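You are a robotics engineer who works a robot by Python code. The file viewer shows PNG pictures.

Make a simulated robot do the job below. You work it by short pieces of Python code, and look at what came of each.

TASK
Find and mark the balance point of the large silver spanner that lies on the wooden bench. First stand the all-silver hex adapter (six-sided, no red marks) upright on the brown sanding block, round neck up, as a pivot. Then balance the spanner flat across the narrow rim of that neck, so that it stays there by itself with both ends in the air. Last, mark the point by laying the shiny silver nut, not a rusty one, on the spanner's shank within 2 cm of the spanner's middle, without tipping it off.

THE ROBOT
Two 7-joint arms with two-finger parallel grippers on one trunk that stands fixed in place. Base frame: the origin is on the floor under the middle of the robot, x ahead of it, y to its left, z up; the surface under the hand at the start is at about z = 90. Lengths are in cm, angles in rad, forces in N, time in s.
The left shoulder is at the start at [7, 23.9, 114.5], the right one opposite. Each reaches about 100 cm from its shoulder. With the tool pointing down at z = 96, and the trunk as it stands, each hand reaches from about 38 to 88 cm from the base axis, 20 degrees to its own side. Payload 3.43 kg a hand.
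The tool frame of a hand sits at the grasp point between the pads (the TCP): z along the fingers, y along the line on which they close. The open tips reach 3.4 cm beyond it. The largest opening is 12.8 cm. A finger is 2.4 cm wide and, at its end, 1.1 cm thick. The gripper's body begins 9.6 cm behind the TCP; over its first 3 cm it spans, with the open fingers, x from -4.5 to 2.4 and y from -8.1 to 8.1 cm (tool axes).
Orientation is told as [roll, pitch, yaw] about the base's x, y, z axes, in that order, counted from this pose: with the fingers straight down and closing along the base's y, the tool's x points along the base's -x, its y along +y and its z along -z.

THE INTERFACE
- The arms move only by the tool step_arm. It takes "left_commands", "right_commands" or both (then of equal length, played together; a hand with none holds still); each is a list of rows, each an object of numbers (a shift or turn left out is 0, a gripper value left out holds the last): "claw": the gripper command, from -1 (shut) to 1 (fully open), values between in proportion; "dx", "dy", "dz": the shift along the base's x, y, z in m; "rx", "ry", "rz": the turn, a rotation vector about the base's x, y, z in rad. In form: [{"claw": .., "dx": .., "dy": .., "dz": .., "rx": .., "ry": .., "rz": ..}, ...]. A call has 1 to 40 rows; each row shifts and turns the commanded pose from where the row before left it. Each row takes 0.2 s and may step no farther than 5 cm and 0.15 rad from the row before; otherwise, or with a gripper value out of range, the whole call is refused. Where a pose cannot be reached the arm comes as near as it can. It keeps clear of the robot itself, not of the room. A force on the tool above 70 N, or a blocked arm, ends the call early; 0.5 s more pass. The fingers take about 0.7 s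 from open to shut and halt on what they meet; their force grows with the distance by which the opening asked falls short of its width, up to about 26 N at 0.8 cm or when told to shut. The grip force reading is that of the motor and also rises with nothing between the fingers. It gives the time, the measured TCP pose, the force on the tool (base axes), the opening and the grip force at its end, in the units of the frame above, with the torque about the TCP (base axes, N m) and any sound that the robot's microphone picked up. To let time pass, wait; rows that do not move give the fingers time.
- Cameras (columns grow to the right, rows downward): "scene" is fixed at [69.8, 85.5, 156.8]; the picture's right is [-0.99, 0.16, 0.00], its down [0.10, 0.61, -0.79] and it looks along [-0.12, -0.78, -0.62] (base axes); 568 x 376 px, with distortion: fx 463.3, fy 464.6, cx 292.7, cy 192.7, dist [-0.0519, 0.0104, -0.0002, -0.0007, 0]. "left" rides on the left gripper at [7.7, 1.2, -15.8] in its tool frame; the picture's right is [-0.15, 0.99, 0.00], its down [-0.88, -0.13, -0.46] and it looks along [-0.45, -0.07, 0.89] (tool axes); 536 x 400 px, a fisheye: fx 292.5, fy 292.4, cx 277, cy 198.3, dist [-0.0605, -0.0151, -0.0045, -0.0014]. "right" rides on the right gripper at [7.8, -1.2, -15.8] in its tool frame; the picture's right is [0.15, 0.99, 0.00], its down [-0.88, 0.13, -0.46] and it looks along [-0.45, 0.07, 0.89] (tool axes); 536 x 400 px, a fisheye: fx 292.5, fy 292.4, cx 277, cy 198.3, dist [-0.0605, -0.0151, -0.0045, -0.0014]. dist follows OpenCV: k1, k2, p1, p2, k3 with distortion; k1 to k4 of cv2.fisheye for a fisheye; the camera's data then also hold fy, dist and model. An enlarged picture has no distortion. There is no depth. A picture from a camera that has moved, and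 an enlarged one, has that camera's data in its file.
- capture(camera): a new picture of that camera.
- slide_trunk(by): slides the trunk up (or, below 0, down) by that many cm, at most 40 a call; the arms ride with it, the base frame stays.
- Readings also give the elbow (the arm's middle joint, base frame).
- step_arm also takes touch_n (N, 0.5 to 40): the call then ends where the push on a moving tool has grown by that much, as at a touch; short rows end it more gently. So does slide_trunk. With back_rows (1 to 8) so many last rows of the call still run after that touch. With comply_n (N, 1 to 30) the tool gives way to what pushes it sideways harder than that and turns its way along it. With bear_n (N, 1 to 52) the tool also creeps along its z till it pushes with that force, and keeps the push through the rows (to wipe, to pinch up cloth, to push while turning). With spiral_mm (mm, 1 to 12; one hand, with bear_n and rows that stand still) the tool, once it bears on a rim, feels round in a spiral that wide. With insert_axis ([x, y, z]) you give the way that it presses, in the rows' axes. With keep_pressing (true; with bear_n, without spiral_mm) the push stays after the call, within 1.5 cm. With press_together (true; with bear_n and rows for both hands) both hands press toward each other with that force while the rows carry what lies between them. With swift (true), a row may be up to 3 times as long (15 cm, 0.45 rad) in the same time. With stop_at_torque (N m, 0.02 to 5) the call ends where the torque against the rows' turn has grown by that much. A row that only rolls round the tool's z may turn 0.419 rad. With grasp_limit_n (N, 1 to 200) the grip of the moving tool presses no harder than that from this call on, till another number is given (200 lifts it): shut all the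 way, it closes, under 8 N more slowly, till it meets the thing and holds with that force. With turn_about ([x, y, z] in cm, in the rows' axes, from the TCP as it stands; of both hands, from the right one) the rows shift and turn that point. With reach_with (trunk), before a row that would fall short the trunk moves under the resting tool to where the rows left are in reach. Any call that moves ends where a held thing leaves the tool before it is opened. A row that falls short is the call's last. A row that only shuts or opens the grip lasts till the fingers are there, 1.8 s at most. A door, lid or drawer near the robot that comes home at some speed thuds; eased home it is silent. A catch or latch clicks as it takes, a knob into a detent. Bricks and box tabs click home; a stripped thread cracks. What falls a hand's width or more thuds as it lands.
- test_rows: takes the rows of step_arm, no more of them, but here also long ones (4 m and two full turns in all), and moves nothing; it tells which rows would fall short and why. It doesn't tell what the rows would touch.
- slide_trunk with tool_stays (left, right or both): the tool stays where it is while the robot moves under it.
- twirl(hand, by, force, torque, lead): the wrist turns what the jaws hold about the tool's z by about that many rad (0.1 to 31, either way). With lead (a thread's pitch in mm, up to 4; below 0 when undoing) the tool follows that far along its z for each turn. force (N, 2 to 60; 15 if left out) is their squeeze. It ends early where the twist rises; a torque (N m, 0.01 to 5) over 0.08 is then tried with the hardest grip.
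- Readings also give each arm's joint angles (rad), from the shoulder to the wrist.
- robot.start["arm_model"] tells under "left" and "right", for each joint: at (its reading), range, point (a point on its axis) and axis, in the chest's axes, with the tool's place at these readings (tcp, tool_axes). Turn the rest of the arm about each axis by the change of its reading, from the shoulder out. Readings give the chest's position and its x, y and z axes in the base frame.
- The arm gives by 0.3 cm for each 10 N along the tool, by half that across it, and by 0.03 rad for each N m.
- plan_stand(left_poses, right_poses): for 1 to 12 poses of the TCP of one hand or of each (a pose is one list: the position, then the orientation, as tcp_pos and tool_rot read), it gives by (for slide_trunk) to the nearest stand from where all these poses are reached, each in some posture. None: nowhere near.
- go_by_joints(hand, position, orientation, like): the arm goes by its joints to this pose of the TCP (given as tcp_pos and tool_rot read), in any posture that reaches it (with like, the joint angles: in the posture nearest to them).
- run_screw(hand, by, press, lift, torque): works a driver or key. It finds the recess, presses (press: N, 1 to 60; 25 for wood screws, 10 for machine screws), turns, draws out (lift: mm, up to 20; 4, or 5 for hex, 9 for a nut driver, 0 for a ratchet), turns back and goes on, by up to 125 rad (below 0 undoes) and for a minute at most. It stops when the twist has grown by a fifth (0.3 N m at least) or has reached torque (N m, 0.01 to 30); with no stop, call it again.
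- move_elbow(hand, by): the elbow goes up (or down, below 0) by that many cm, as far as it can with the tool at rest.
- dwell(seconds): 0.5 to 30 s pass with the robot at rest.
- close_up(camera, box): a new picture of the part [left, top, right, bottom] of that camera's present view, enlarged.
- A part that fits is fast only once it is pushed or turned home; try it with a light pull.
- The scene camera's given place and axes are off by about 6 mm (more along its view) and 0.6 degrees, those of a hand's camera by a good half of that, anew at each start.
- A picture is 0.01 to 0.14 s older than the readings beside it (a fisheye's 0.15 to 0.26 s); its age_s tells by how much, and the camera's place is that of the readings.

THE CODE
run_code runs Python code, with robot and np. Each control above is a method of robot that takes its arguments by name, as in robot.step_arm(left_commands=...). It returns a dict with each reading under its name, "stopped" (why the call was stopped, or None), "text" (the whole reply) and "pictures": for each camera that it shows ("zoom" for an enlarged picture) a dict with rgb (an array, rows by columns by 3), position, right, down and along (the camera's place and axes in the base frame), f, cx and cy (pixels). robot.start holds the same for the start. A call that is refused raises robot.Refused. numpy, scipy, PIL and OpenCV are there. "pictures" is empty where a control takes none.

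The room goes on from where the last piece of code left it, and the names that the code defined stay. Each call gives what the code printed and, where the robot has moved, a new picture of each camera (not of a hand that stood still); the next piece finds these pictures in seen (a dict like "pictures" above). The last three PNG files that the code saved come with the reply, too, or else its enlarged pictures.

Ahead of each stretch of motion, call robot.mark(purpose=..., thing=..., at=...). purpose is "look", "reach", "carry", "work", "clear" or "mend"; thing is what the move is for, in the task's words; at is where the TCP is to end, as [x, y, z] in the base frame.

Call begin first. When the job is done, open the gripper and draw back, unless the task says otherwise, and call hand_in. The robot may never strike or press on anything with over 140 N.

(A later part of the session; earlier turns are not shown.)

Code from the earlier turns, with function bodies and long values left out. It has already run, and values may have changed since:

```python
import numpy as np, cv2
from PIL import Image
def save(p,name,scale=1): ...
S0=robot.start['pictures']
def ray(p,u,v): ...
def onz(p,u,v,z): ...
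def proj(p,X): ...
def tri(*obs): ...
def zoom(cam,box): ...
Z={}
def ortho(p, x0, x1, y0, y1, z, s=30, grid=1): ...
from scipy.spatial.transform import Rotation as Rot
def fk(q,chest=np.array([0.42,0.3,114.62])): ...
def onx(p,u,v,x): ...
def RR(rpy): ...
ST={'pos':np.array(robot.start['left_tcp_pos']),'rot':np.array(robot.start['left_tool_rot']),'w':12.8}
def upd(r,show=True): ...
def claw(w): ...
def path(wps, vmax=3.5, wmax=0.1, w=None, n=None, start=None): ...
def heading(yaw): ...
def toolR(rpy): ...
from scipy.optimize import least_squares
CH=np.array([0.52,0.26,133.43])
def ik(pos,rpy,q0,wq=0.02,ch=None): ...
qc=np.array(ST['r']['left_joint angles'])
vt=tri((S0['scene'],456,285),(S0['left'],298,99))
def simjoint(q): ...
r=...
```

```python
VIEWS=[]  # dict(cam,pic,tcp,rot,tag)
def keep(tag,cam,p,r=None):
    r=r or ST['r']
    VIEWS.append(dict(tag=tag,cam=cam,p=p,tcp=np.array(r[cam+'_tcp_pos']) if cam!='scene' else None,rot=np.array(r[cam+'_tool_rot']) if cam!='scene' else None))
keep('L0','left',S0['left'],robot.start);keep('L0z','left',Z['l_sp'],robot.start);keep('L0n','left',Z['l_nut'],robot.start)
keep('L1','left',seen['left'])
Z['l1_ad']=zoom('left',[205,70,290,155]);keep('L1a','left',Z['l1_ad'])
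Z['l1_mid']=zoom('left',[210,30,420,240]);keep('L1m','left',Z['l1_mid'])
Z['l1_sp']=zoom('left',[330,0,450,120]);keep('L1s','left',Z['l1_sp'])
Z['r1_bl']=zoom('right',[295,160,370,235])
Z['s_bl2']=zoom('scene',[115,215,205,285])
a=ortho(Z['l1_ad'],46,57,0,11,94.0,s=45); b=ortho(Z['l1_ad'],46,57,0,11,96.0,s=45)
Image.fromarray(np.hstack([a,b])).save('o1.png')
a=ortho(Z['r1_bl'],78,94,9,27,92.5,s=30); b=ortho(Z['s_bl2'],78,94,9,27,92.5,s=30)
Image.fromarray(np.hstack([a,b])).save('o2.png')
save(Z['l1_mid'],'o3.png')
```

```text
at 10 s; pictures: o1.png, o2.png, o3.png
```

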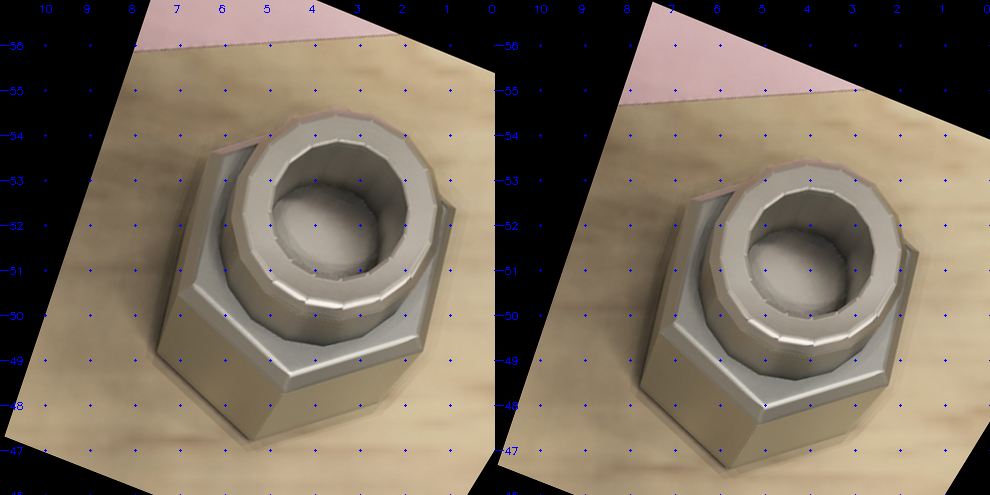

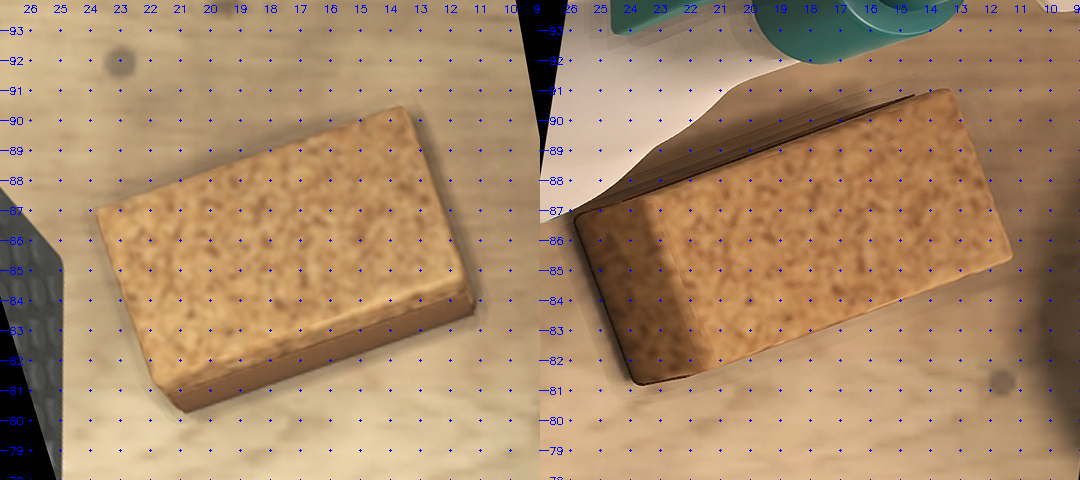

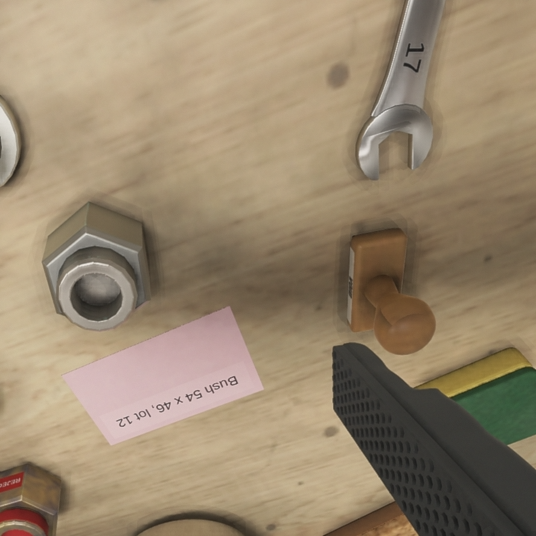

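```python
Z['lf_a']=zoom('left',[145,150,215,220]);Z['lf_b']=zoom('left',[340,128,410,198])
def tool2base(X,pos=None,rot=None):
    pos=ST['pos'] if pos is None else pos; rot=ST['rot'] if rot is None else rot
    return np.atleast_2d(X)@toolR(rot).T+pos
ims=[]
for k,sy in (('lf_a',-1),('lf_b',1)):
    im=Z[k]['rgb'].copy()
    X=tool2base(np.array([[1.2,sy*6.4,3.4],[-1.2,sy*6.4,3.4],[1.2,sy*7.5,3.4],[1.2,sy*6.4,0],[-1.2,sy*6.4,0]]))
    uv=proj(Z[k],X);print(k,uv.round(1),Z[k]['f'])
    for u,v in uv: cv2.circle(im,(int(u),int(v)),3,(255,0,0),-1)
    ims.append(im)
Image.fromarray(np.hstack(ims)).save('o1.png')
```

```text
lf_a [[361.3 159.4]
 [421.2 353.4]
 [264.1 173.4]
 [261.3 290.5]
 [336.6 508.2]] 1897.0
lf_b [[178.4 153.6]
 [179.6 358.1]
 [281.8 138.7]
 [283.1 257.6]
 [278.2 490.4]] 1840.4
at 10 s; pictures: o1.png
```

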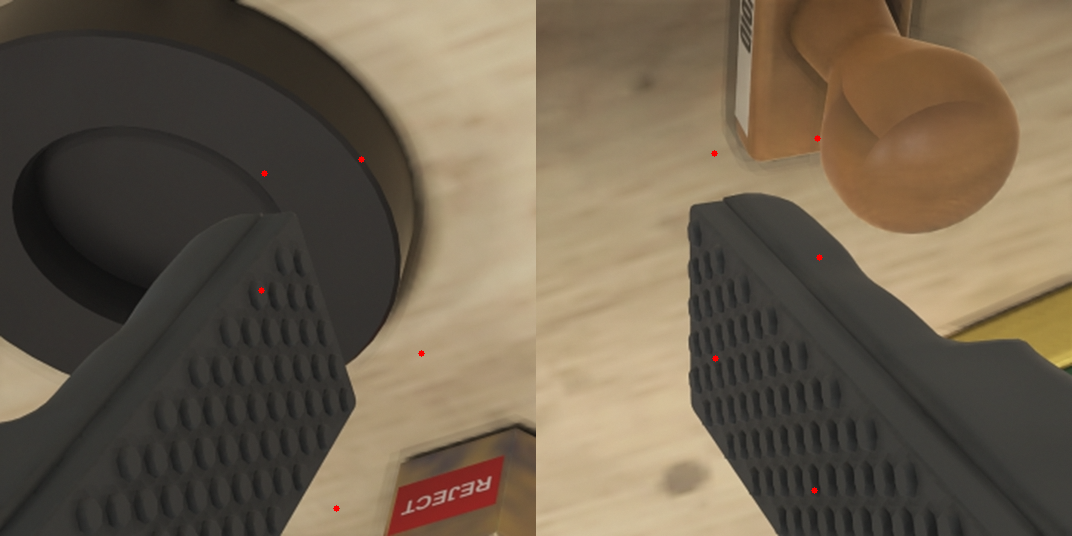

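```python
CUR={'left':seen['left'],'right':robot.capture(camera='right')['pictures']['right'],'scene':robot.capture(camera='scene')['pictures']['scene']}
Z['r1_big']=zoom('right',[260,10,460,230])
Z['rf_a']=zoom('right',[155,123,225,193]);Z['rf_b']=zoom('right',[335,150,405,220])
ims=[]
for k,sy in (('rf_a',-1),('rf_b',1)):
    im=Z[k]['rgb'].copy()
    X=tool2base(np.array([[1.2,sy*6.4,3.4],[-1.2,sy*6.4,3.4]]),np.array(ST['r']['right_tcp_pos']),np.array(ST['r']['right_tool_rot']))
    uv=proj(Z[k],X);print(k,uv.round(1),Z[k]['f'])
    for u,v in uv: cv2.circle(im,(int(u),int(v)),3,(255,0,0),-1)
    ims.append(im)
Image.fromarray(np.hstack(ims)).save('o1.png')
a=ortho(Z['r1_big'],36,100,-5,50,90,s=14,grid=5)
Image.fromarray(a).save('o2.png')
a=ortho(CUR['left'],36,100,-5,50,90,s=10,grid=5);b=ortho(S0['left'],36,100,-5,50,90,s=10,grid=5)
Image.fromarray(np.hstack([a,b])).save('o3.png')
```

```text
rf_a [[295.8 207.4]
 [294.5 417.7]] 1897.0
rf_b [[227.6 178.7]
 [166.2 374.8]] 1919.9
at 10 s; pictures: o1.png, o2.png, o3.png
```

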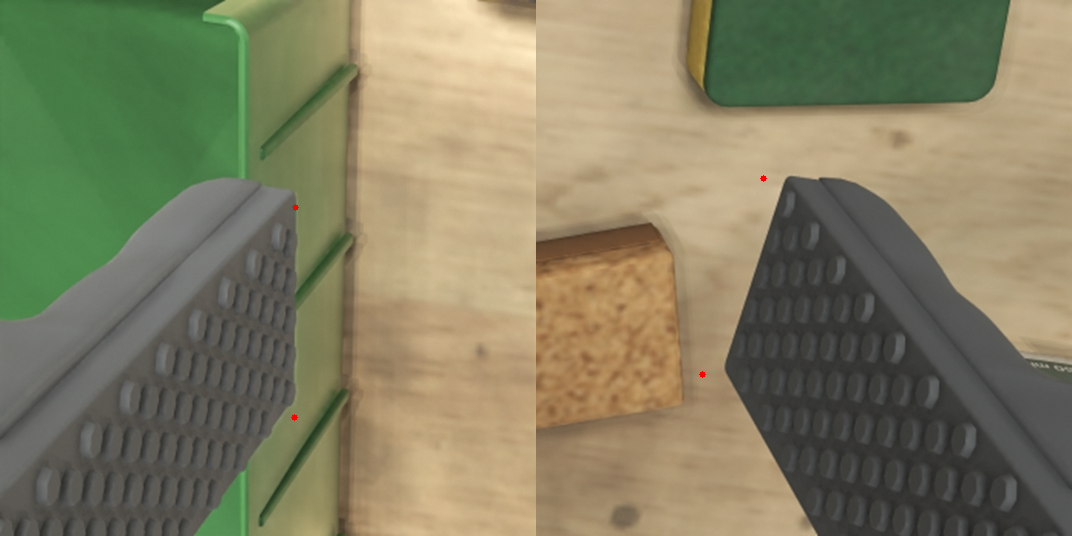

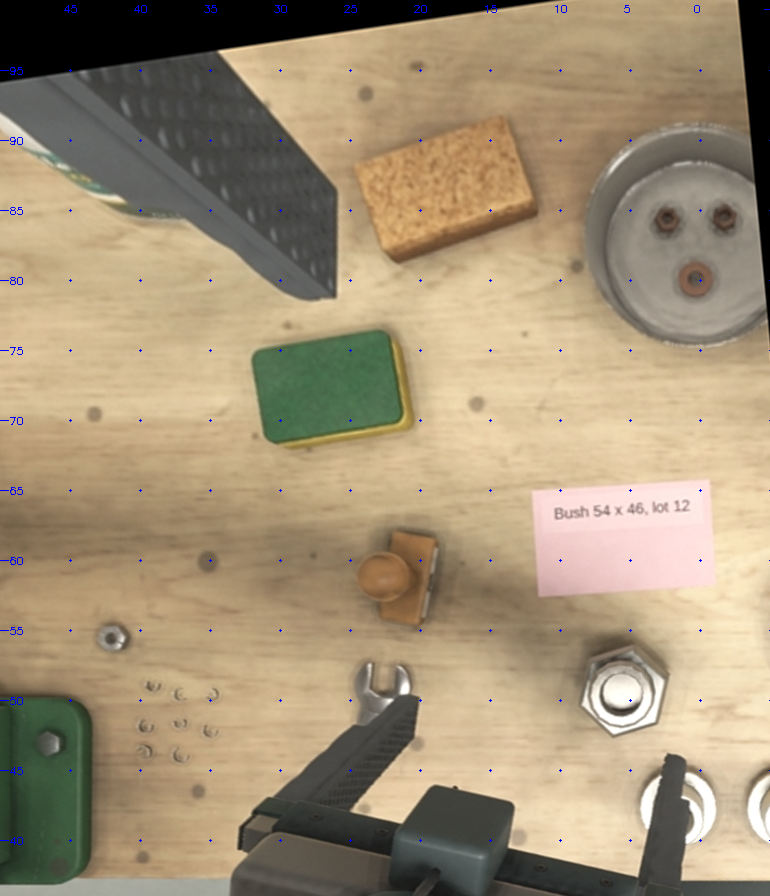

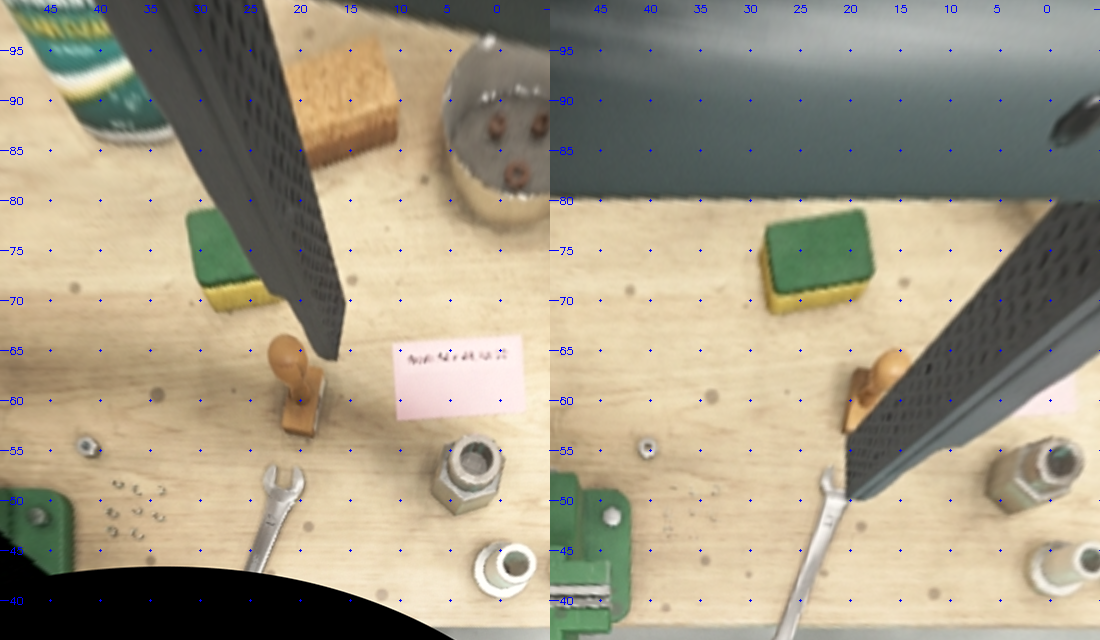

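```python
from scipy import ndimage as ndi
KN={'K1':(60.1,34.5),'K2':(43.8,35.1),'K3':(39.1,39.1),'K4':(47.2,19.4),'K5':(81.4,8.4),'K6':(70.8,42.6),'K7':(71.4,15.6),'K8':(40.4,12.1),'K9':(93.5,23.5),'K10':(42.6,30.7)}
def zoom_at(cam,X,full,half=32):
    u,v=proj(full,X)[0];H,W=full['rgb'].shape[:2]
    if not(4<u<W-4 and 4<v<H-4): return None
    u=np.clip(u,half,W-half);v=np.clip(v,half,H-half)
    return zoom(cam,[int(u-half),int(v-half),int(u+half),int(v+half)])
def blob(p,xy,h=2.2,s=20,z=90,rs=1.5):
    im=ortho(p,xy[0]-h,xy[0]+h,xy[1]-h,xy[1]+h,z,s=s,grid=0)
    g=im.astype(float)[...,:2].mean(2)
    d=ndi.gaussian_filter(g,0.3*s)/np.maximum(ndi.gaussian_filter(g,0.9*s),1)
    yy,xx=np.mgrid[:g.shape[0],:g.shape[1]]
    d[(yy-h*s)**2+(xx-h*s)**2>(rs*s)**2]=9
    r,c=np.unravel_index(d.argmin(),d.shape)
    g2=ndi.gaussian_filter(g,1.5)
    for it in range(3):
        rr=np.hypot(yy-r,xx-c);bg=np.median(g2[(rr>0.85*s)&(rr<1.1*s)]);fg=np.median(g2[rr<0.2*s])
        w=np.clip((bg-g2)/max(bg-fg,1e-3)-0.35,0,0.35)*(rr<0.85*s)
        if w.sum()>0: r=(w*yy).sum()/w.sum();c=(w*xx).sum()/w.sum()
    X=np.array([xy[0]+h-(r+.5)/s,xy[1]+h-(c+.5)/s,z])
    cv2.circle(im,(int(round(c)),int(round(r))),2,(255,0,0),-1)
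    return X,im
CAND={};rowsim=[]
vs=[('S','scene',None),('R0','right',S0['right']),('R1','right',None),('L0','left',S0['left']),('L1','left',None)]
for tag,cam,pic in vs:
    row=[]
    for k,xy in KN.items():
        X=[xy[0],xy[1],90]
        p=pic if pic is not None else zoom_at(cam,X,CUR[cam])
        if tag=='L0' and k in('K1','K2','K3','K4','K10'): p=Z['l_sp']
        if tag=='R0' and k in('K5','K9'): p=Z['r_bl']
        if p is None: row.append(np.zeros((88,88,3),np.uint8));continue
        Xb,im=blob(p,xy);CAND[tag,k]=(p,Xb);cv2.putText(im,tag+k,(2,10),0,0.35,(0,0,255),1);row.append(im)
    rowsim.append(np.hstack(row))
Image.fromarray(np.vstack(rowsim)).save('o1.png')
```

```text
Traceback (most recent call last):
  File "code15", line 36, in <module>
    Image.fromarray(np.vstack(rowsim)).save('o1.png')
                    ~~~~~~~~~^^^^^^^^
ValueError: all the input array dimensions except for the concatenation axis must match exactly, but along dimension 1, the array at index 0 has size 877 and the array at index 4 has size 878
at 10 s; pictures: 092_zoom.png, 093_zoom.png, 094_zoom.png
```

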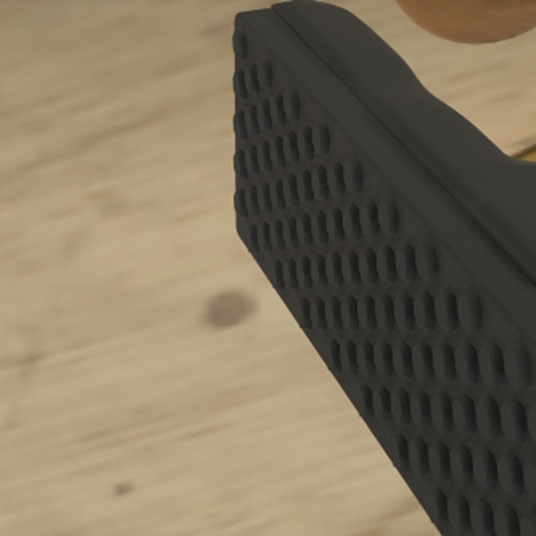

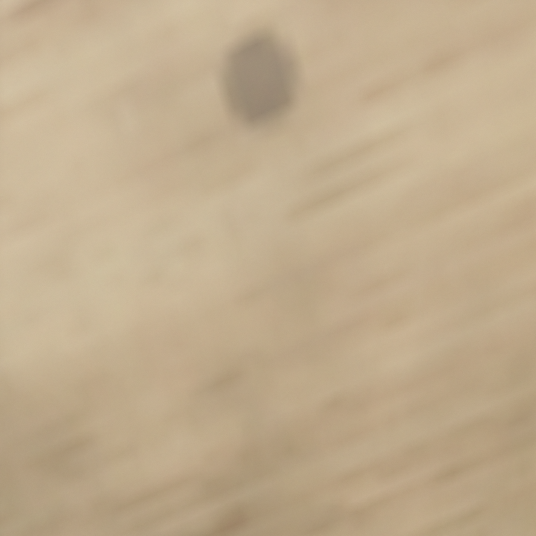

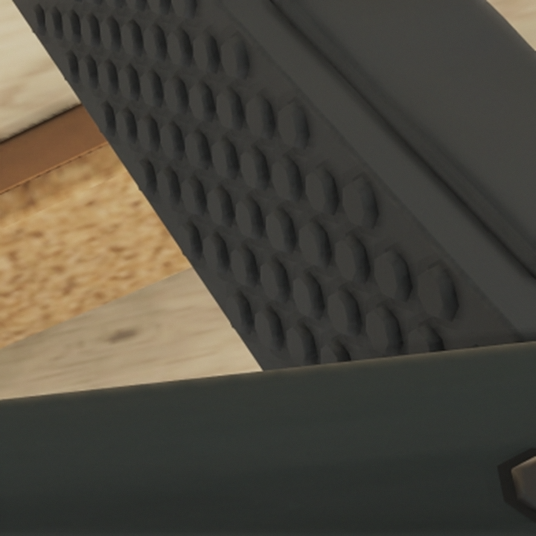

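```python
def montage(tags,keys):
    R=[]
    for tag in tags:
        row=[]
        for k in keys:
            if (tag,k) not in CAND: row.append(np.zeros((100,100,3),np.uint8));continue
            p,_=CAND[tag,k];Xb,im=blob(p,KN[k]);im=cv2.resize(im,(100,100));cv2.putText(im,tag+k,(2,10),0,0.35,(0,0,255),1);row.append(im)
        R.append(np.hstack(row))
    Image.fromarray(np.vstack(R)).save('o1.png')
montage(['S','R0','R1','L0','L1'],list(KN))
```

```text
at 10 s; pictures: o1.png
```

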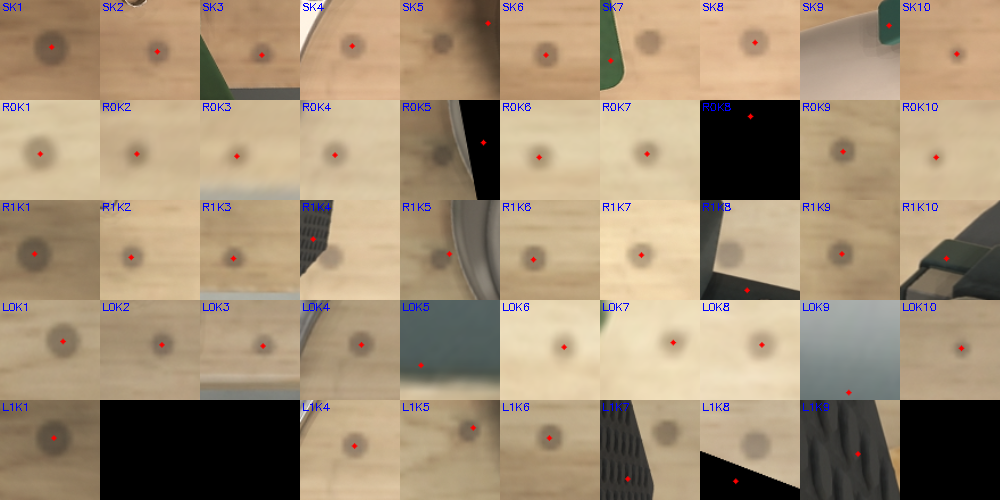

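```python
good={'S':'1 2 3 4 6 8 10','R0':'1 2 3 4 6 7 9 10','R1':'1 2 3 6 7 9','L0':'1 2 3 4 6 7 8 10','L1':'1 4 6'}
man={('S','K5'):(42.5,43),('S','K7'):(49.5,42),('R0','K5'):(42,55),('R1','K4'):(30.5,57),('R1','K5'):(39.5,58),('R1','K8'):(30,54),('L1','K5'):(67,30),('L1','K7'):(66,33),('L1','K8'):(55,45)}
camof={'S':'scene','R':'right','L':'left'}
OBS=[] # (cam, pic, key, unit ray in nominal camera axes, sigma_rad)
def cray(p,u,v):
    o,d=ray(p,u,v);c=np.array([d@p['right'],d@p['down'],d@p['along']]);return c/np.linalg.norm(c)
def add_obs(cam,p,key,u,v,sig): OBS.append((cam,{a:p[a] for a in('position','right','down','along')},key,cray(p,u,v),sig))
for tag,s in good.items():
    for k in s.split():
        p,X=CAND[tag,'K'+k];u,v=proj(p,X)[0];add_obs(camof[tag[0]],p,'K'+k,u,v,0.0012 if 'model' not in p else 0.002)
for (tag,k),(c,r_) in man.items():
    p,_=CAND[tag,k];X=[KN[k][0]+2.2-r_*0.044,KN[k][1]+2.2-c*0.044,90];u,v=proj(p,X)[0];add_obs(camof[tag[0]],p,k,u,v,0.002)
FING=[]
def add_f(cam,p,sx,sy,u,v,w=12.79):
    r=ST['r'];FING.append((cam,{a:p[a] for a in('position','right','down','along')},np.array(r[cam+'_tcp_pos']),toolR(r[cam+'_tool_rot']),sx,sy,w,cray(p,u,v)))
add_f('left',Z['lf_a'],1,-1,296,211);add_f('left',Z['lf_a'],-1,-1,356,403);add_f('left',Z['lf_b'],1,1,155,205);add_f('left',Z['lf_b'],-1,1,155,404)
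add_f('right',Z['rf_a'],1,-1,296,191);add_f('right',Z['rf_a'],-1,-1,295,399);add_f('right',Z['rf_b'],1,1,251,176);add_f('right',Z['rf_b'],-1,1,189,368)
CI={'scene':0,'left':6,'right':12}
def corr_axes(p,c):
    A=np.array([p['right'],p['down'],p['along']]).T
    U,_,Vt=np.linalg.svd(A);A=U@Vt
    return np.array(p['position'])+A@c[:3],A@Rot.from_rotvec(c[3:]).as_matrix()
PTS3={}  # free 3D points: key -> initial
def solve(verbose=True):
    global CAL,PT,BZ,FG
    ks=[k for k in KN if any(o[2]==k for o in OBS)];k3=list(PTS3)
    x0=np.r_[np.zeros(18),90,0,0,0,1.2,np.array([KN[k] for k in ks]).ravel(),np.array([PTS3[k] for k in k3]).ravel()]
    def unpack(x):
        P={k:np.r_[x[23+2*i:25+2*i],x[18]] for i,k in enumerate(ks)};b=23+2*len(ks)
        P.update({k:x[b+3*i:b+3*i+3] for i,k in enumerate(k3)});return P
    def f(x):
        P=unpack(x);res=[]
        for cam,p,key,d,sig in OBS:
            o,A=corr_axes(p,x[CI[cam]:CI[cam]+6]);c=A.T@(P[key]-o);res+=list((c/np.linalg.norm(c)-d)/sig)
        for cam,p,tcp,R,sx,sy,w,d in FING:
            X=tcp+R@np.array([sx*x[22]+x[21],sy*(w/2+x[19]),3.4+x[20]])
            o,A=corr_axes(p,x[CI[cam]:CI[cam]+6]);c=A.T@(X-o);res+=list((c/np.linalg.norm(c)-d)/0.002)
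        res+=list(x[0:3]/[0.45,0.45,0.7])+list(x[3:6]/0.008)
        for b in(6,12): res+=list(x[b:b+3]/0.3)+list(x[b+3:b+6]/0.005)
        res+=[(x[18]-90)/0.5,x[19]/0.2,x[20]/0.1,x[21]/0.05,(x[22]-1.2)/0.1]
        return np.array(res)
    s=least_squares(f,x0,loss='soft_l1',f_scale=2);x=s.x
    CAL={c:x[i:i+6] for c,i in CI.items()};PT=unpack(x);BZ=x[18];FG=x[19:23]
    sd=np.sqrt(np.diag(np.linalg.inv(s.jac.T@s.jac)))
    if verbose:
        print('rms',np.sqrt((s.fun**2).mean()).round(2),'bench',BZ.round(2),'+-',sd[18].round(2),'finger',FG.round(2))
        for c,i in CI.items(): print(c,x[i:i+3].round(2),x[i+3:i+6].round(4),'sd',sd[i:i+3].round(2),sd[i+3:i+6].round(4))
        rr=np.linalg.norm(s.fun[:3*len(OBS)].reshape(-1,3),axis=1)
        print('worst',[(OBS[i][0],OBS[i][2],rr[i].round(1)) for i in np.argsort(-rr)[:6]])
        print({k:v.round(2).tolist() for k,v in PT.items()})
def C(p,cam):
    o,A=corr_axes(p,CAL[cam]);q=dict(p);q.update(position=o,right=A[:,0],down=A[:,1],along=A[:,2]);return q
solve()
print('adapter top',tri((C(Z['s_ad'],'scene'),196,135),(C(Z['r_ad'],'right'),252,261),(C(Z['l1_ad'],'left'),*proj(Z['l1_ad'],[51.38,4.0,96])[0])))
a=ortho(C(Z['l1_ad'],'left'),46,57,0,11,96.0,s=32); b=ortho(C(Z['r_ad'],'right'),46,57,0,11,96.0,s=32);c=ortho(C(Z['s_ad'],'scene'),46,57,0,11,96.0,s=32)
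Image.fromarray(np.hstack([a,b,c])).save('o1.png')
a=ortho(C(Z['r1_bl'],'right'),78,94,9,27,92.5,s=30); b=ortho(C(Z['s_bl2'],'scene'),78,94,9,27,92.5,s=30)
Image.fromarray(np.hstack([a,b])).save('o2.png')
```

```text
rms 0.38 bench 90.1 +- 0.17 finger [ 0.21 -0.02 -0.    1.19]
scene [ 0.17  0.05 -0.03] [0.0003 0.0033 0.0104] sd [0.34 0.34 0.27] [0.0036 0.0036 0.0033]
left [ 0.45 -0.55  0.03] [-0.0006  0.0026 -0.0052] sd [0.05 0.08 0.14] [0.0025 0.002  0.0017]
right [-0.    0.09 -0.26] [-0.0028 -0.0052 -0.0079] sd [0.05 0.08 0.16] [0.0019 0.0019 0.0016]
worst [('left', 'K6', np.float64(1.1)), ('left', 'K7', np.float64(1.0)), ('left', 'K7', np.float64(0.8)), ('left', 'K5', np.float64(0.7)), ('right', 'K6', np.float64(0.6)), ('right', 'K9', np.float64(0.6))]
{'K1': [59.95, 34.6, 90.1], 'K2': [43.6, 35.2, 90.1], 'K3': [38.85, 39.06, 90.1], 'K4': [47.04, 19.68, 90.1], 'K5': [81.37, 8.51, 90.1], 'K6': [70.39, 42.76, 90.1], 'K7': [71.35, 15.52, 90.1], 'K8': [40.39, 12.39, 90.1], 'K9': [93.55, 23.66, 90.1], 'K10': [42.27, 30.86, 90.1]}
adapter top (array([51.19,  4.69, 95.7 ]), [0.03, 0.05, 0.07])
at 10 s; pictures: o1.png, o2.png
```

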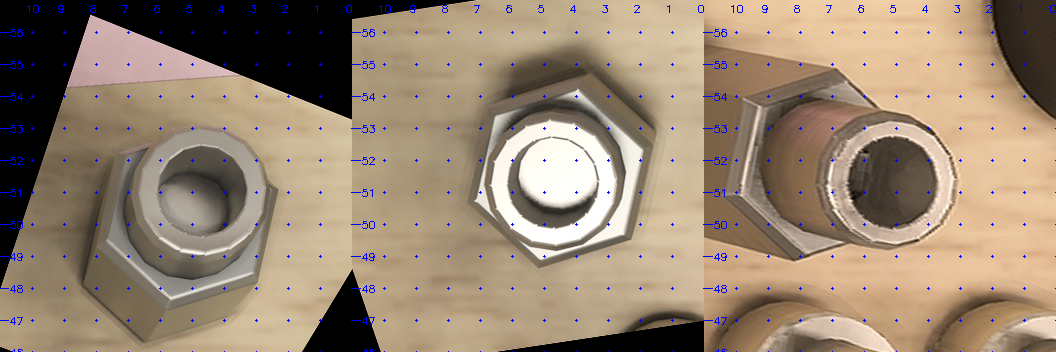

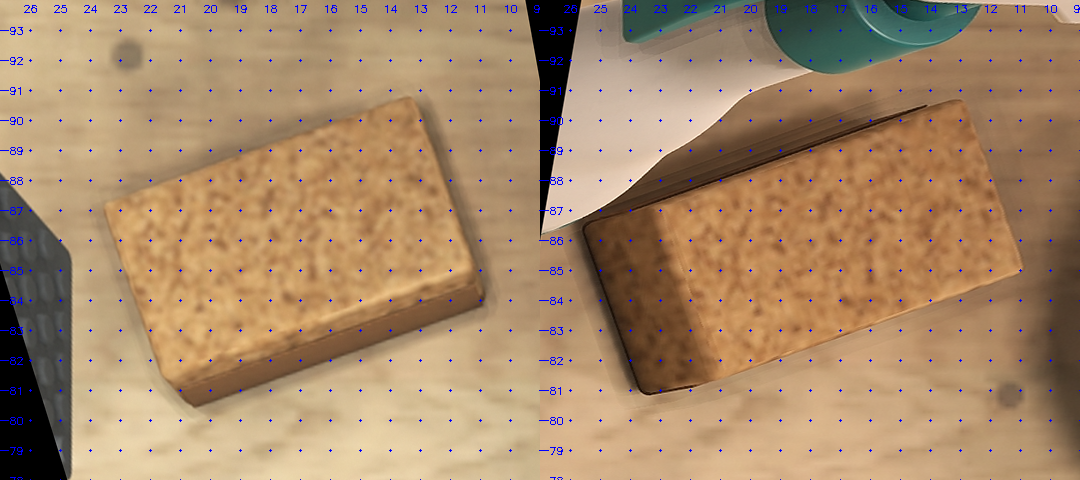

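```python
eA=[0,-0.35,-0.21]
gA=np.array([51.19,4.69,94.4])-0.66*heading(-0.21)
zA=toolR(eA)[:,2]
rows=path([(gA-zA*3+[0,0,3.0],eA),(gA,eA)],vmax=2.2,w=(12.8,8.0))
t=robot.test_rows(left_commands=rows)['text'];print(len(rows),t)
if 'short' not in t or 'no row' in t:
    robot.mark(purpose='reach',thing='all-silver hex adapter',at=gA.tolist())
    r=upd(robot.step_arm(left_commands=rows))
```

```text
11 every row is in reach
t 12.8 stop None pos [50.62, 4.92, 94.45] rot [0.004, -0.348, -0.211] F [-0.1, 0.4, 0.1] T [0.02, 0.01, 0.02] w 8.01 g 0.0 elbow [46.07, 39.35, 124.54] q [1.363, 0.436, -1.847, 2.157, 0.85, -1.398, 1.637] chest [0.68, 0.06, 133.66]
at 13 s; pictures: scene, left
```

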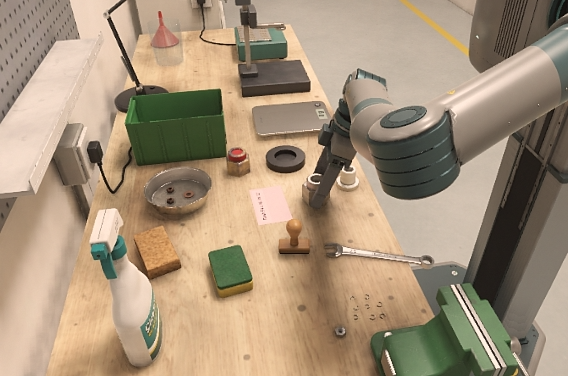

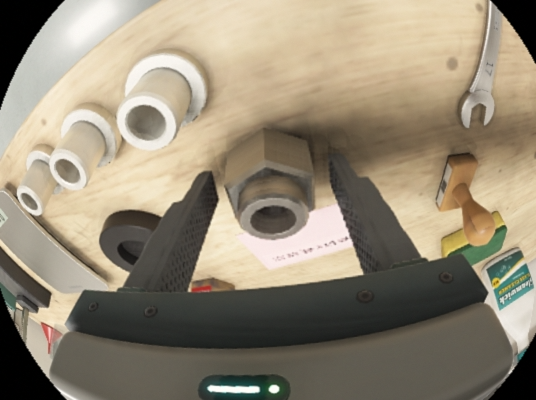

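```python
CUR['left']=seen['left']
Z['l2_ad']=zoom('left',[195,110,355,270])
p=zoom_at('left',PT['K4'],CUR['left']);CAND['L2','K4']=(p,None)
Xb,im=blob(p,KN['K4']);print(Xb);u,v=proj(p,Xb)[0];add_obs('left',p,'K4',u,v,0.0015)
a=ortho(C(Z['l2_ad'],'left'),46,57,0,11,95.7,s=45)
Image.fromarray(np.hstack([a,cv2.resize(im,(495,495))])).save('o1.png');save(Z['l2_ad'],'o2.png')
robot.mark(purpose='reach',thing='all-silver hex adapter',at=gA.tolist())
r=upd(robot.step_arm(left_commands=[{'claw':-1}]))
```

```text
[47.40716176 19.50006436 90.        ]
t 13.9 stop None pos [50.6, 4.91, 94.45] rot [0.001, -0.353, -0.213] F [-0.4, -2.7, 0.1] T [-0.06, -0.08, -0.02] w 5.54 g 26.2 elbow [45.85, 39.21, 124.3] q [1.361, 0.44, -1.847, 2.162, 0.841, -1.396, 1.637] chest [0.67, 0.03, 133.66]
at 14 s; pictures: scene, left, o1.png, o2.png
```

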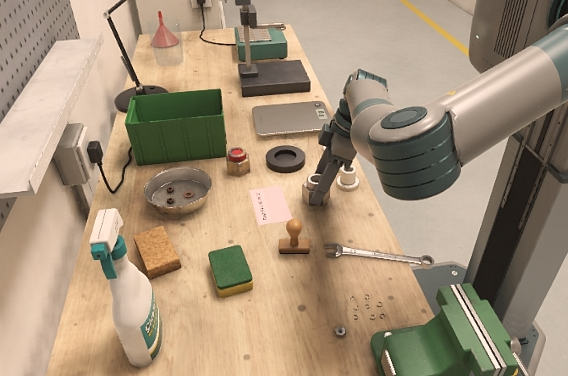

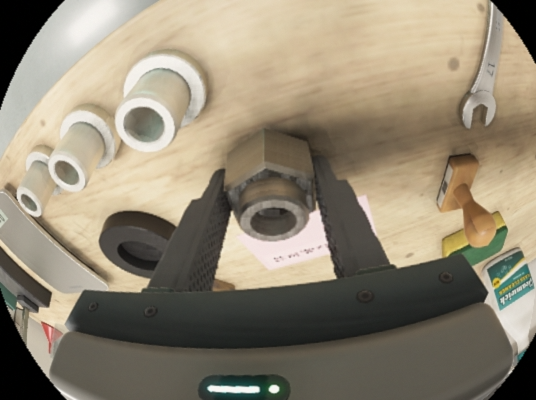

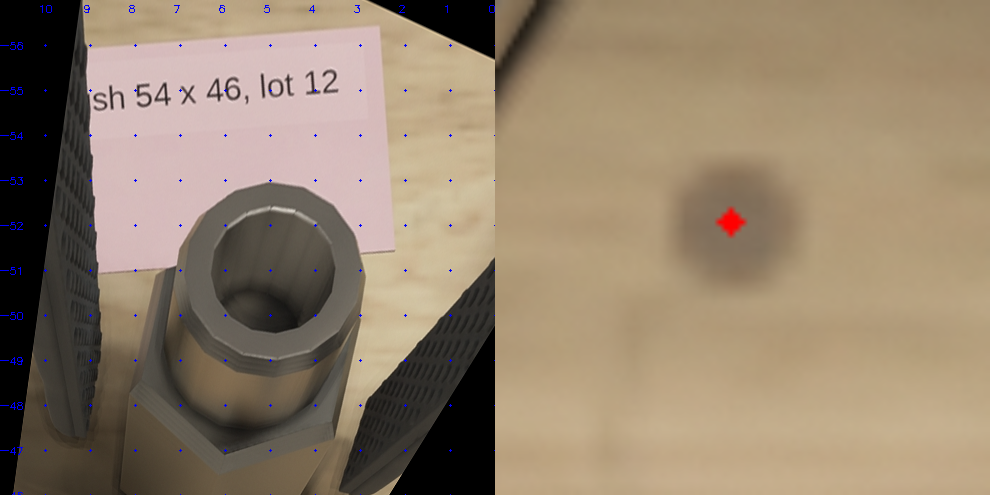

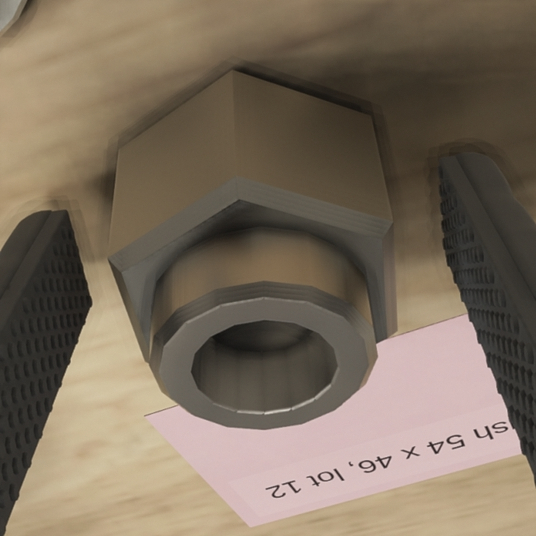

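```python
eP=[0,-0.352,-0.17]
pP=np.array([85.45,17.6,98.5])
rows=path([([51.2,5.1,99.0],[0,-0.352,-0.21]),([58,7.5,102],[0,-0.352,-0.2]),([78,15.3,102],[0,-0.352,-0.18]),([84.6,17.4,100.5],eP),(pP,eP)],vmax=2.8)
t=robot.test_rows(left_commands=rows)['text'];print(len(rows),t)
if 'every row' in t:
    robot.mark(purpose='carry',thing='all-silver hex adapter',at=[85.45,17.6,97.0])
    r=upd(robot.step_arm(left_commands=rows))
```

```text
19 every row is in reach
t 17.2 stop stopped in row 15 (left hand): the held thing left the tool; the commanded pose is now the measured one pos [75.8, 14.44, 102.45] rot [-0.001, -0.353, -0.181] F [0.0, 0.3, -0.5] T [-0.01, -0.07, 0.01] w 0.0 g 18.3 elbow [46.25, 41.6, 130.54] q [1.517, 0.499, -1.712, 1.478, 1.26, -1.161, 0.883] chest [0.67, 0.13, 133.28]
at 17 s; pictures: scene, left
```

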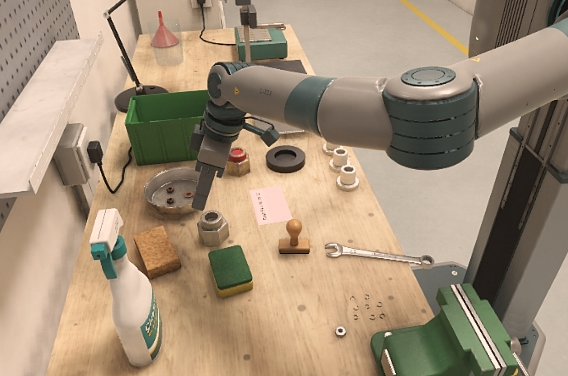

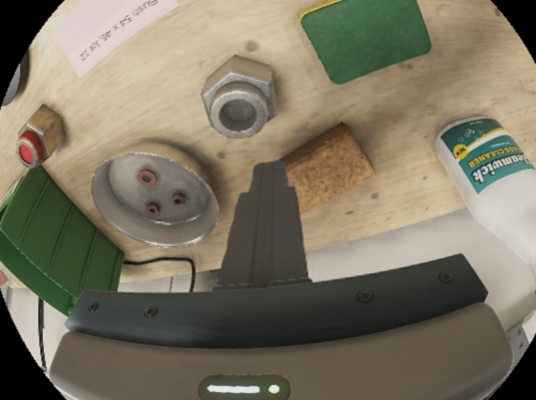

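```python
print(r['text'])
CUR['left']=seen['left'];CUR['scene']=seen['scene']
Z['l3_ad']=zoom('left',[185,42,295,152])
Z['s3_ad']=zoom('scene',[175,190,255,260])
CUR['right']=robot.capture(camera='right')['pictures']['right']
save(CUR['right'],'o1.png',2);save(Z['l3_ad'],'o2.png');save(Z['s3_ad'],'o3.png')
```

```text
time_s: 17.2
left_tcp_pos: [75.8, 14.44, 102.45]
left_tool_rot: [-0.001, -0.353, -0.181]
left_wrist_force: [0.0, 0.3, -0.5]
left_torque: [-0.01, -0.07, 0.01]
left_gripper_width: 0.0
left_grasp_force: 18.3
left_joint angles: [1.517, 0.499, -1.712, 1.478, 1.26, -1.161, 0.883]
left_elbow: [46.25, 41.6, 130.54]
right_tcp_pos: [65.07, 1.13, 138.17]
right_tool_rot: [-0.002, 0.003, 0.001]
right_wrist_force: [-0.2, 0.7, -0.1]
right_torque: [0.02, -0.03, -0.01]
right_gripper_width: 12.79
right_grasp_force: 0.1
right_joint angles: [1.888, 0.089, -1.274, 1.105, -1.419, 1.995, -2.046]
right_elbow: [47.41, -24.61, 147.96]
left joints allow a turn about the tool's z of: [3.84, -2.269]
trunk travel left (down, up): [-81.6, 12.4]
chest position: [0.67, 0.13, 133.28]
chest axes: [[1.0, 0.0, -0.0049], [0.0, 1.0, -0.0009], [0.0049, 0.0009, 1.0]]
stopped in row 15 (left hand): the held thing left the tool; the commanded pose is now the measured one
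at 17 s; pictures: o1.png, o2.png, o3.png
```

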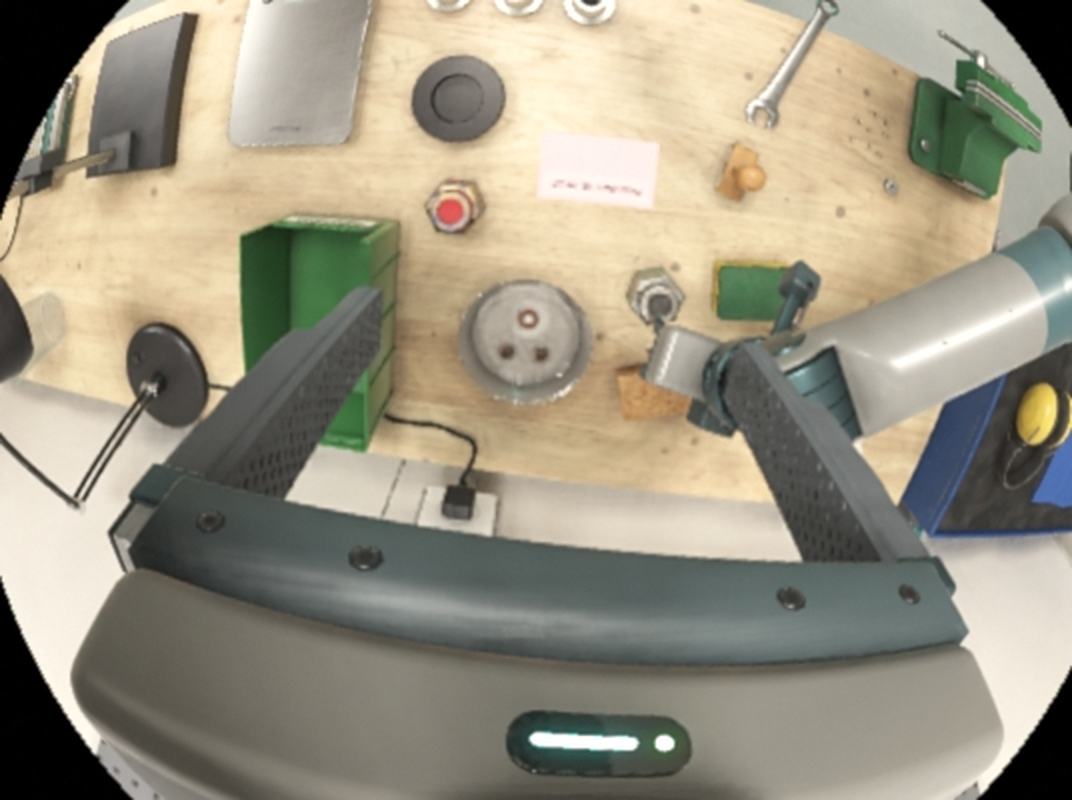

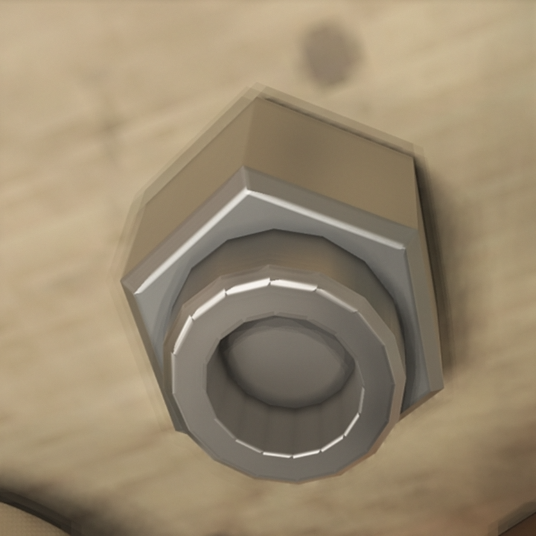

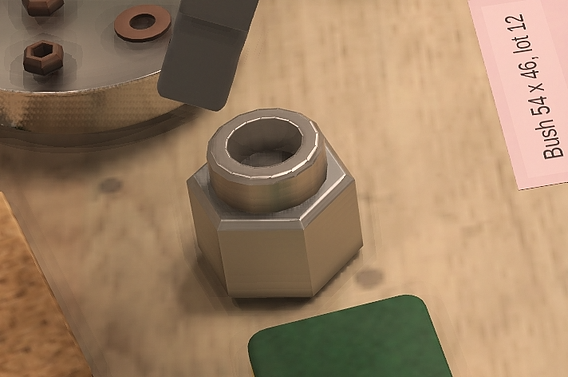

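```python
Z['l3_big']=zoom('left',[150,0,400,250])
Z['r3_ad']=zoom('right',[295,115,365,185])
p=Z['l3_ad'];add_obs('left',p,'K7',330,53,0.0015)
solve(False)
print('top',tri((C(Z['s3_ad'],'scene'),264,141),(C(Z['l3_ad'],'left'),284,386)))
a=ortho(C(Z['l3_ad'],'left'),70,81,9,20,93.8,s=40); b=ortho(C(Z['s3_ad'],'scene'),70,81,9,20,93.8,s=40)
Image.fromarray(np.hstack([a,b])).save('o1.png')
a=ortho(C(Z['l3_big'],'left'),66,94,4,32,92.6,s=20,grid=2); b=ortho(C(Z['r3_ad'],'right'),66,94,4,32,92.6,s=20,grid=2)
Image.fromarray(np.hstack([a,b])).save('o2.png')
L=C(Z['l3_ad'],'left');Sx=C(Z['s3_ad'],'scene')
for nm,uv in [('a',(122,281)),('b',(245,167)),('c',(416,228)),('d',(443,389))]: print(nm,onz(L,*uv,93.6).round(2))
for nm,uv in [('b0',(257,97)),('c0',(413,155))]: print(nm,onz(L,*uv,90.3).round(2))
```

```text
top (array([74.02, 12.79, 94.92]), [0.38, 0.38])
a [71.29 10.65 93.6 ]
b [70.17 13.7  93.6 ]
c [72.17 16.19 93.6 ]
d [75.47 15.63 93.6 ]
b0 [70.11 13.72 90.3 ]
c0 [72.13 16.24 90.3 ]
at 17 s; pictures: o1.png, o2.png
```

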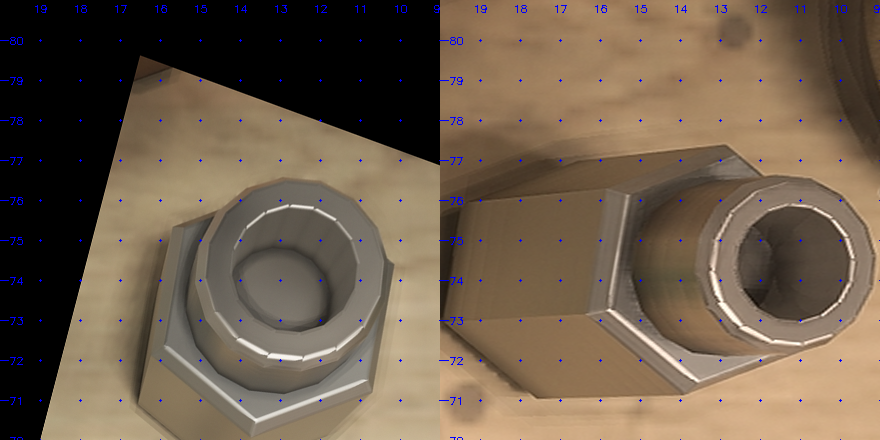

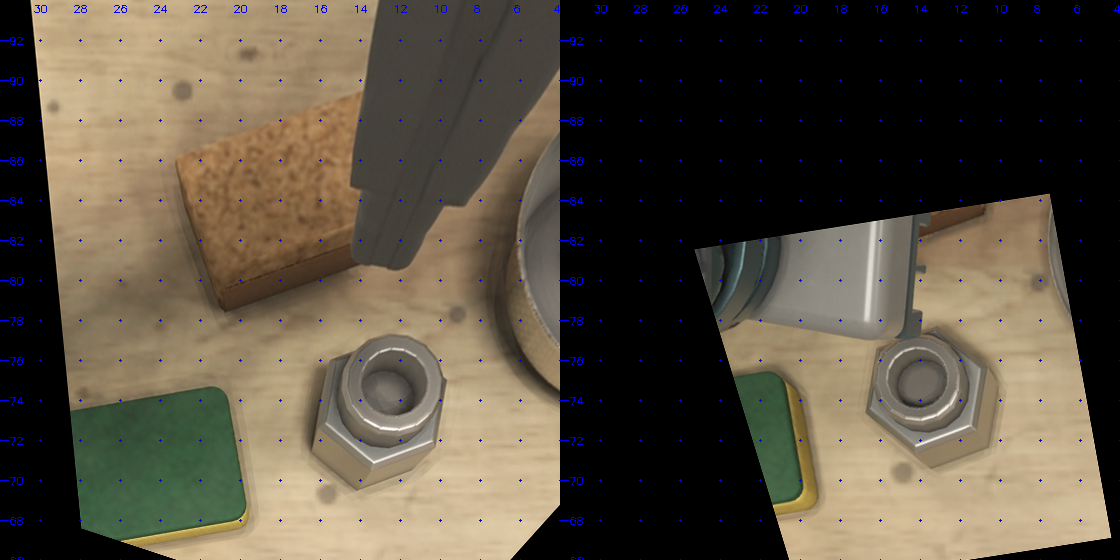

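```python
OBS.pop();solve(True)
Sx=C(Z['s3_ad'],'scene');Rx=C(Z['r3_ad'],'right')
a=ortho(Rx,69,80,8,19,95.7,s=40); b=ortho(Sx,69,80,8,19,95.7,s=40)
c=ortho(Rx,69,80,8,19,93.7,s=40); d=ortho(Sx,69,80,8,19,93.7,s=40)
Image.fromarray(np.vstack([np.hstack([a,b]),np.hstack([c,d])])).save('o1.png')
print(onz(Sx,264,141,95.7))
```

```text
rms 0.42 bench 90.03 +- 0.14 finger [ 0.2  -0.02  0.    1.19]
scene [ 0.21  0.08 -0.04] [-0.0001  0.0034  0.0098] sd [0.34 0.33 0.27] [0.0036 0.0036 0.0032]
left [ 0.42 -0.5   0.1 ] [ 0.0024  0.0036 -0.0057] sd [0.05 0.08 0.13] [0.0018 0.002  0.0015]
right [-0.02  0.1  -0.2 ] [-0.002  -0.0043 -0.0084] sd [0.05 0.08 0.15] [0.0018 0.0018 0.0014]
worst [('left', 'K6', np.float64(1.5)), ('left', 'K7', np.float64(1.4)), ('left', 'K4', np.float64(1.3)), ('left', 'K4', np.float64(1.3)), ('left', 'K1', np.float64(1.1)), ('left', 'K7', np.float64(0.7))]
{'K1': [59.9, 34.64, 90.03], 'K2': [43.54, 35.23, 90.03], 'K3': [38.78, 39.09, 90.03], 'K4': [46.98, 19.73, 90.03], 'K5': [81.34, 8.55, 90.03], 'K6': [70.34, 42.81, 90.03], 'K7': [71.31, 15.56, 90.03], 'K8': [40.36, 12.39, 90.03], 'K9': [93.51, 23.7, 90.03], 'K10': [42.21, 30.88, 90.03]}
[74.58189011 13.64328733 95.7       ]
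at 17 s; pictures: o1.png
```

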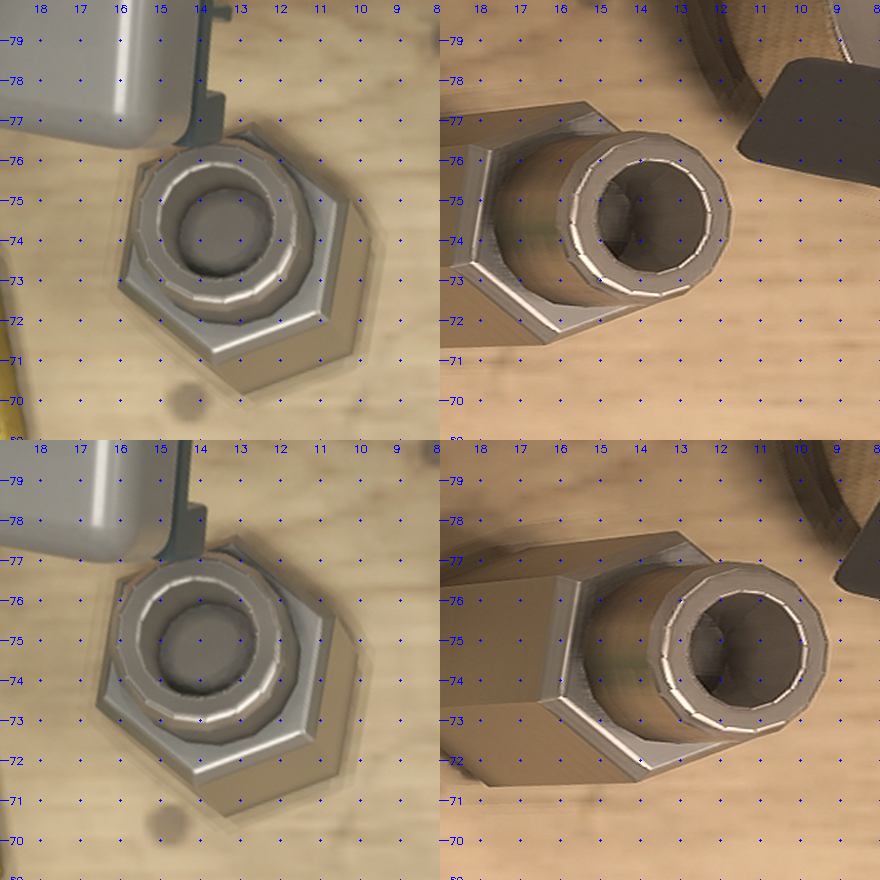

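```python
eA=[0,-0.352,-0.165]
gA=np.array([74.55,13.65,93.95])-0.58*heading(-0.165)
rows=path([(gA+[0.0,0,5.5],eA),(gA,eA)],vmax=1.4)
for x in rows: x['claw']=claw(7.7)
t=robot.test_rows(left_commands=rows)['text'];print(len(rows),t,[round(x['dz']*100,2) for x in rows])
if 'every row' in t:
    robot.mark(purpose='mend',thing='all-silver hex adapter',at=gA.tolist())
    r=upd(robot.step_arm(left_commands=rows))
```

```text
10 every row is in reach [-0.17, -0.51, -0.89, -1.13, -1.19, -1.24, -1.3, -1.13, -0.7, -0.24]
t 19.6 stop None pos [74.02, 13.59, 93.67] rot [0.003, -0.349, -0.167] F [0.3, 0.3, -0.5] T [-0.01, 0.02, 0.04] w 7.68 g 0.1 elbow [45.96, 40.85, 125.86] q [1.407, 0.476, -1.765, 1.473, 1.14, -1.079, 0.979] chest [0.64, -0.06, 132.9]
at 20 s; pictures: scene, left
```

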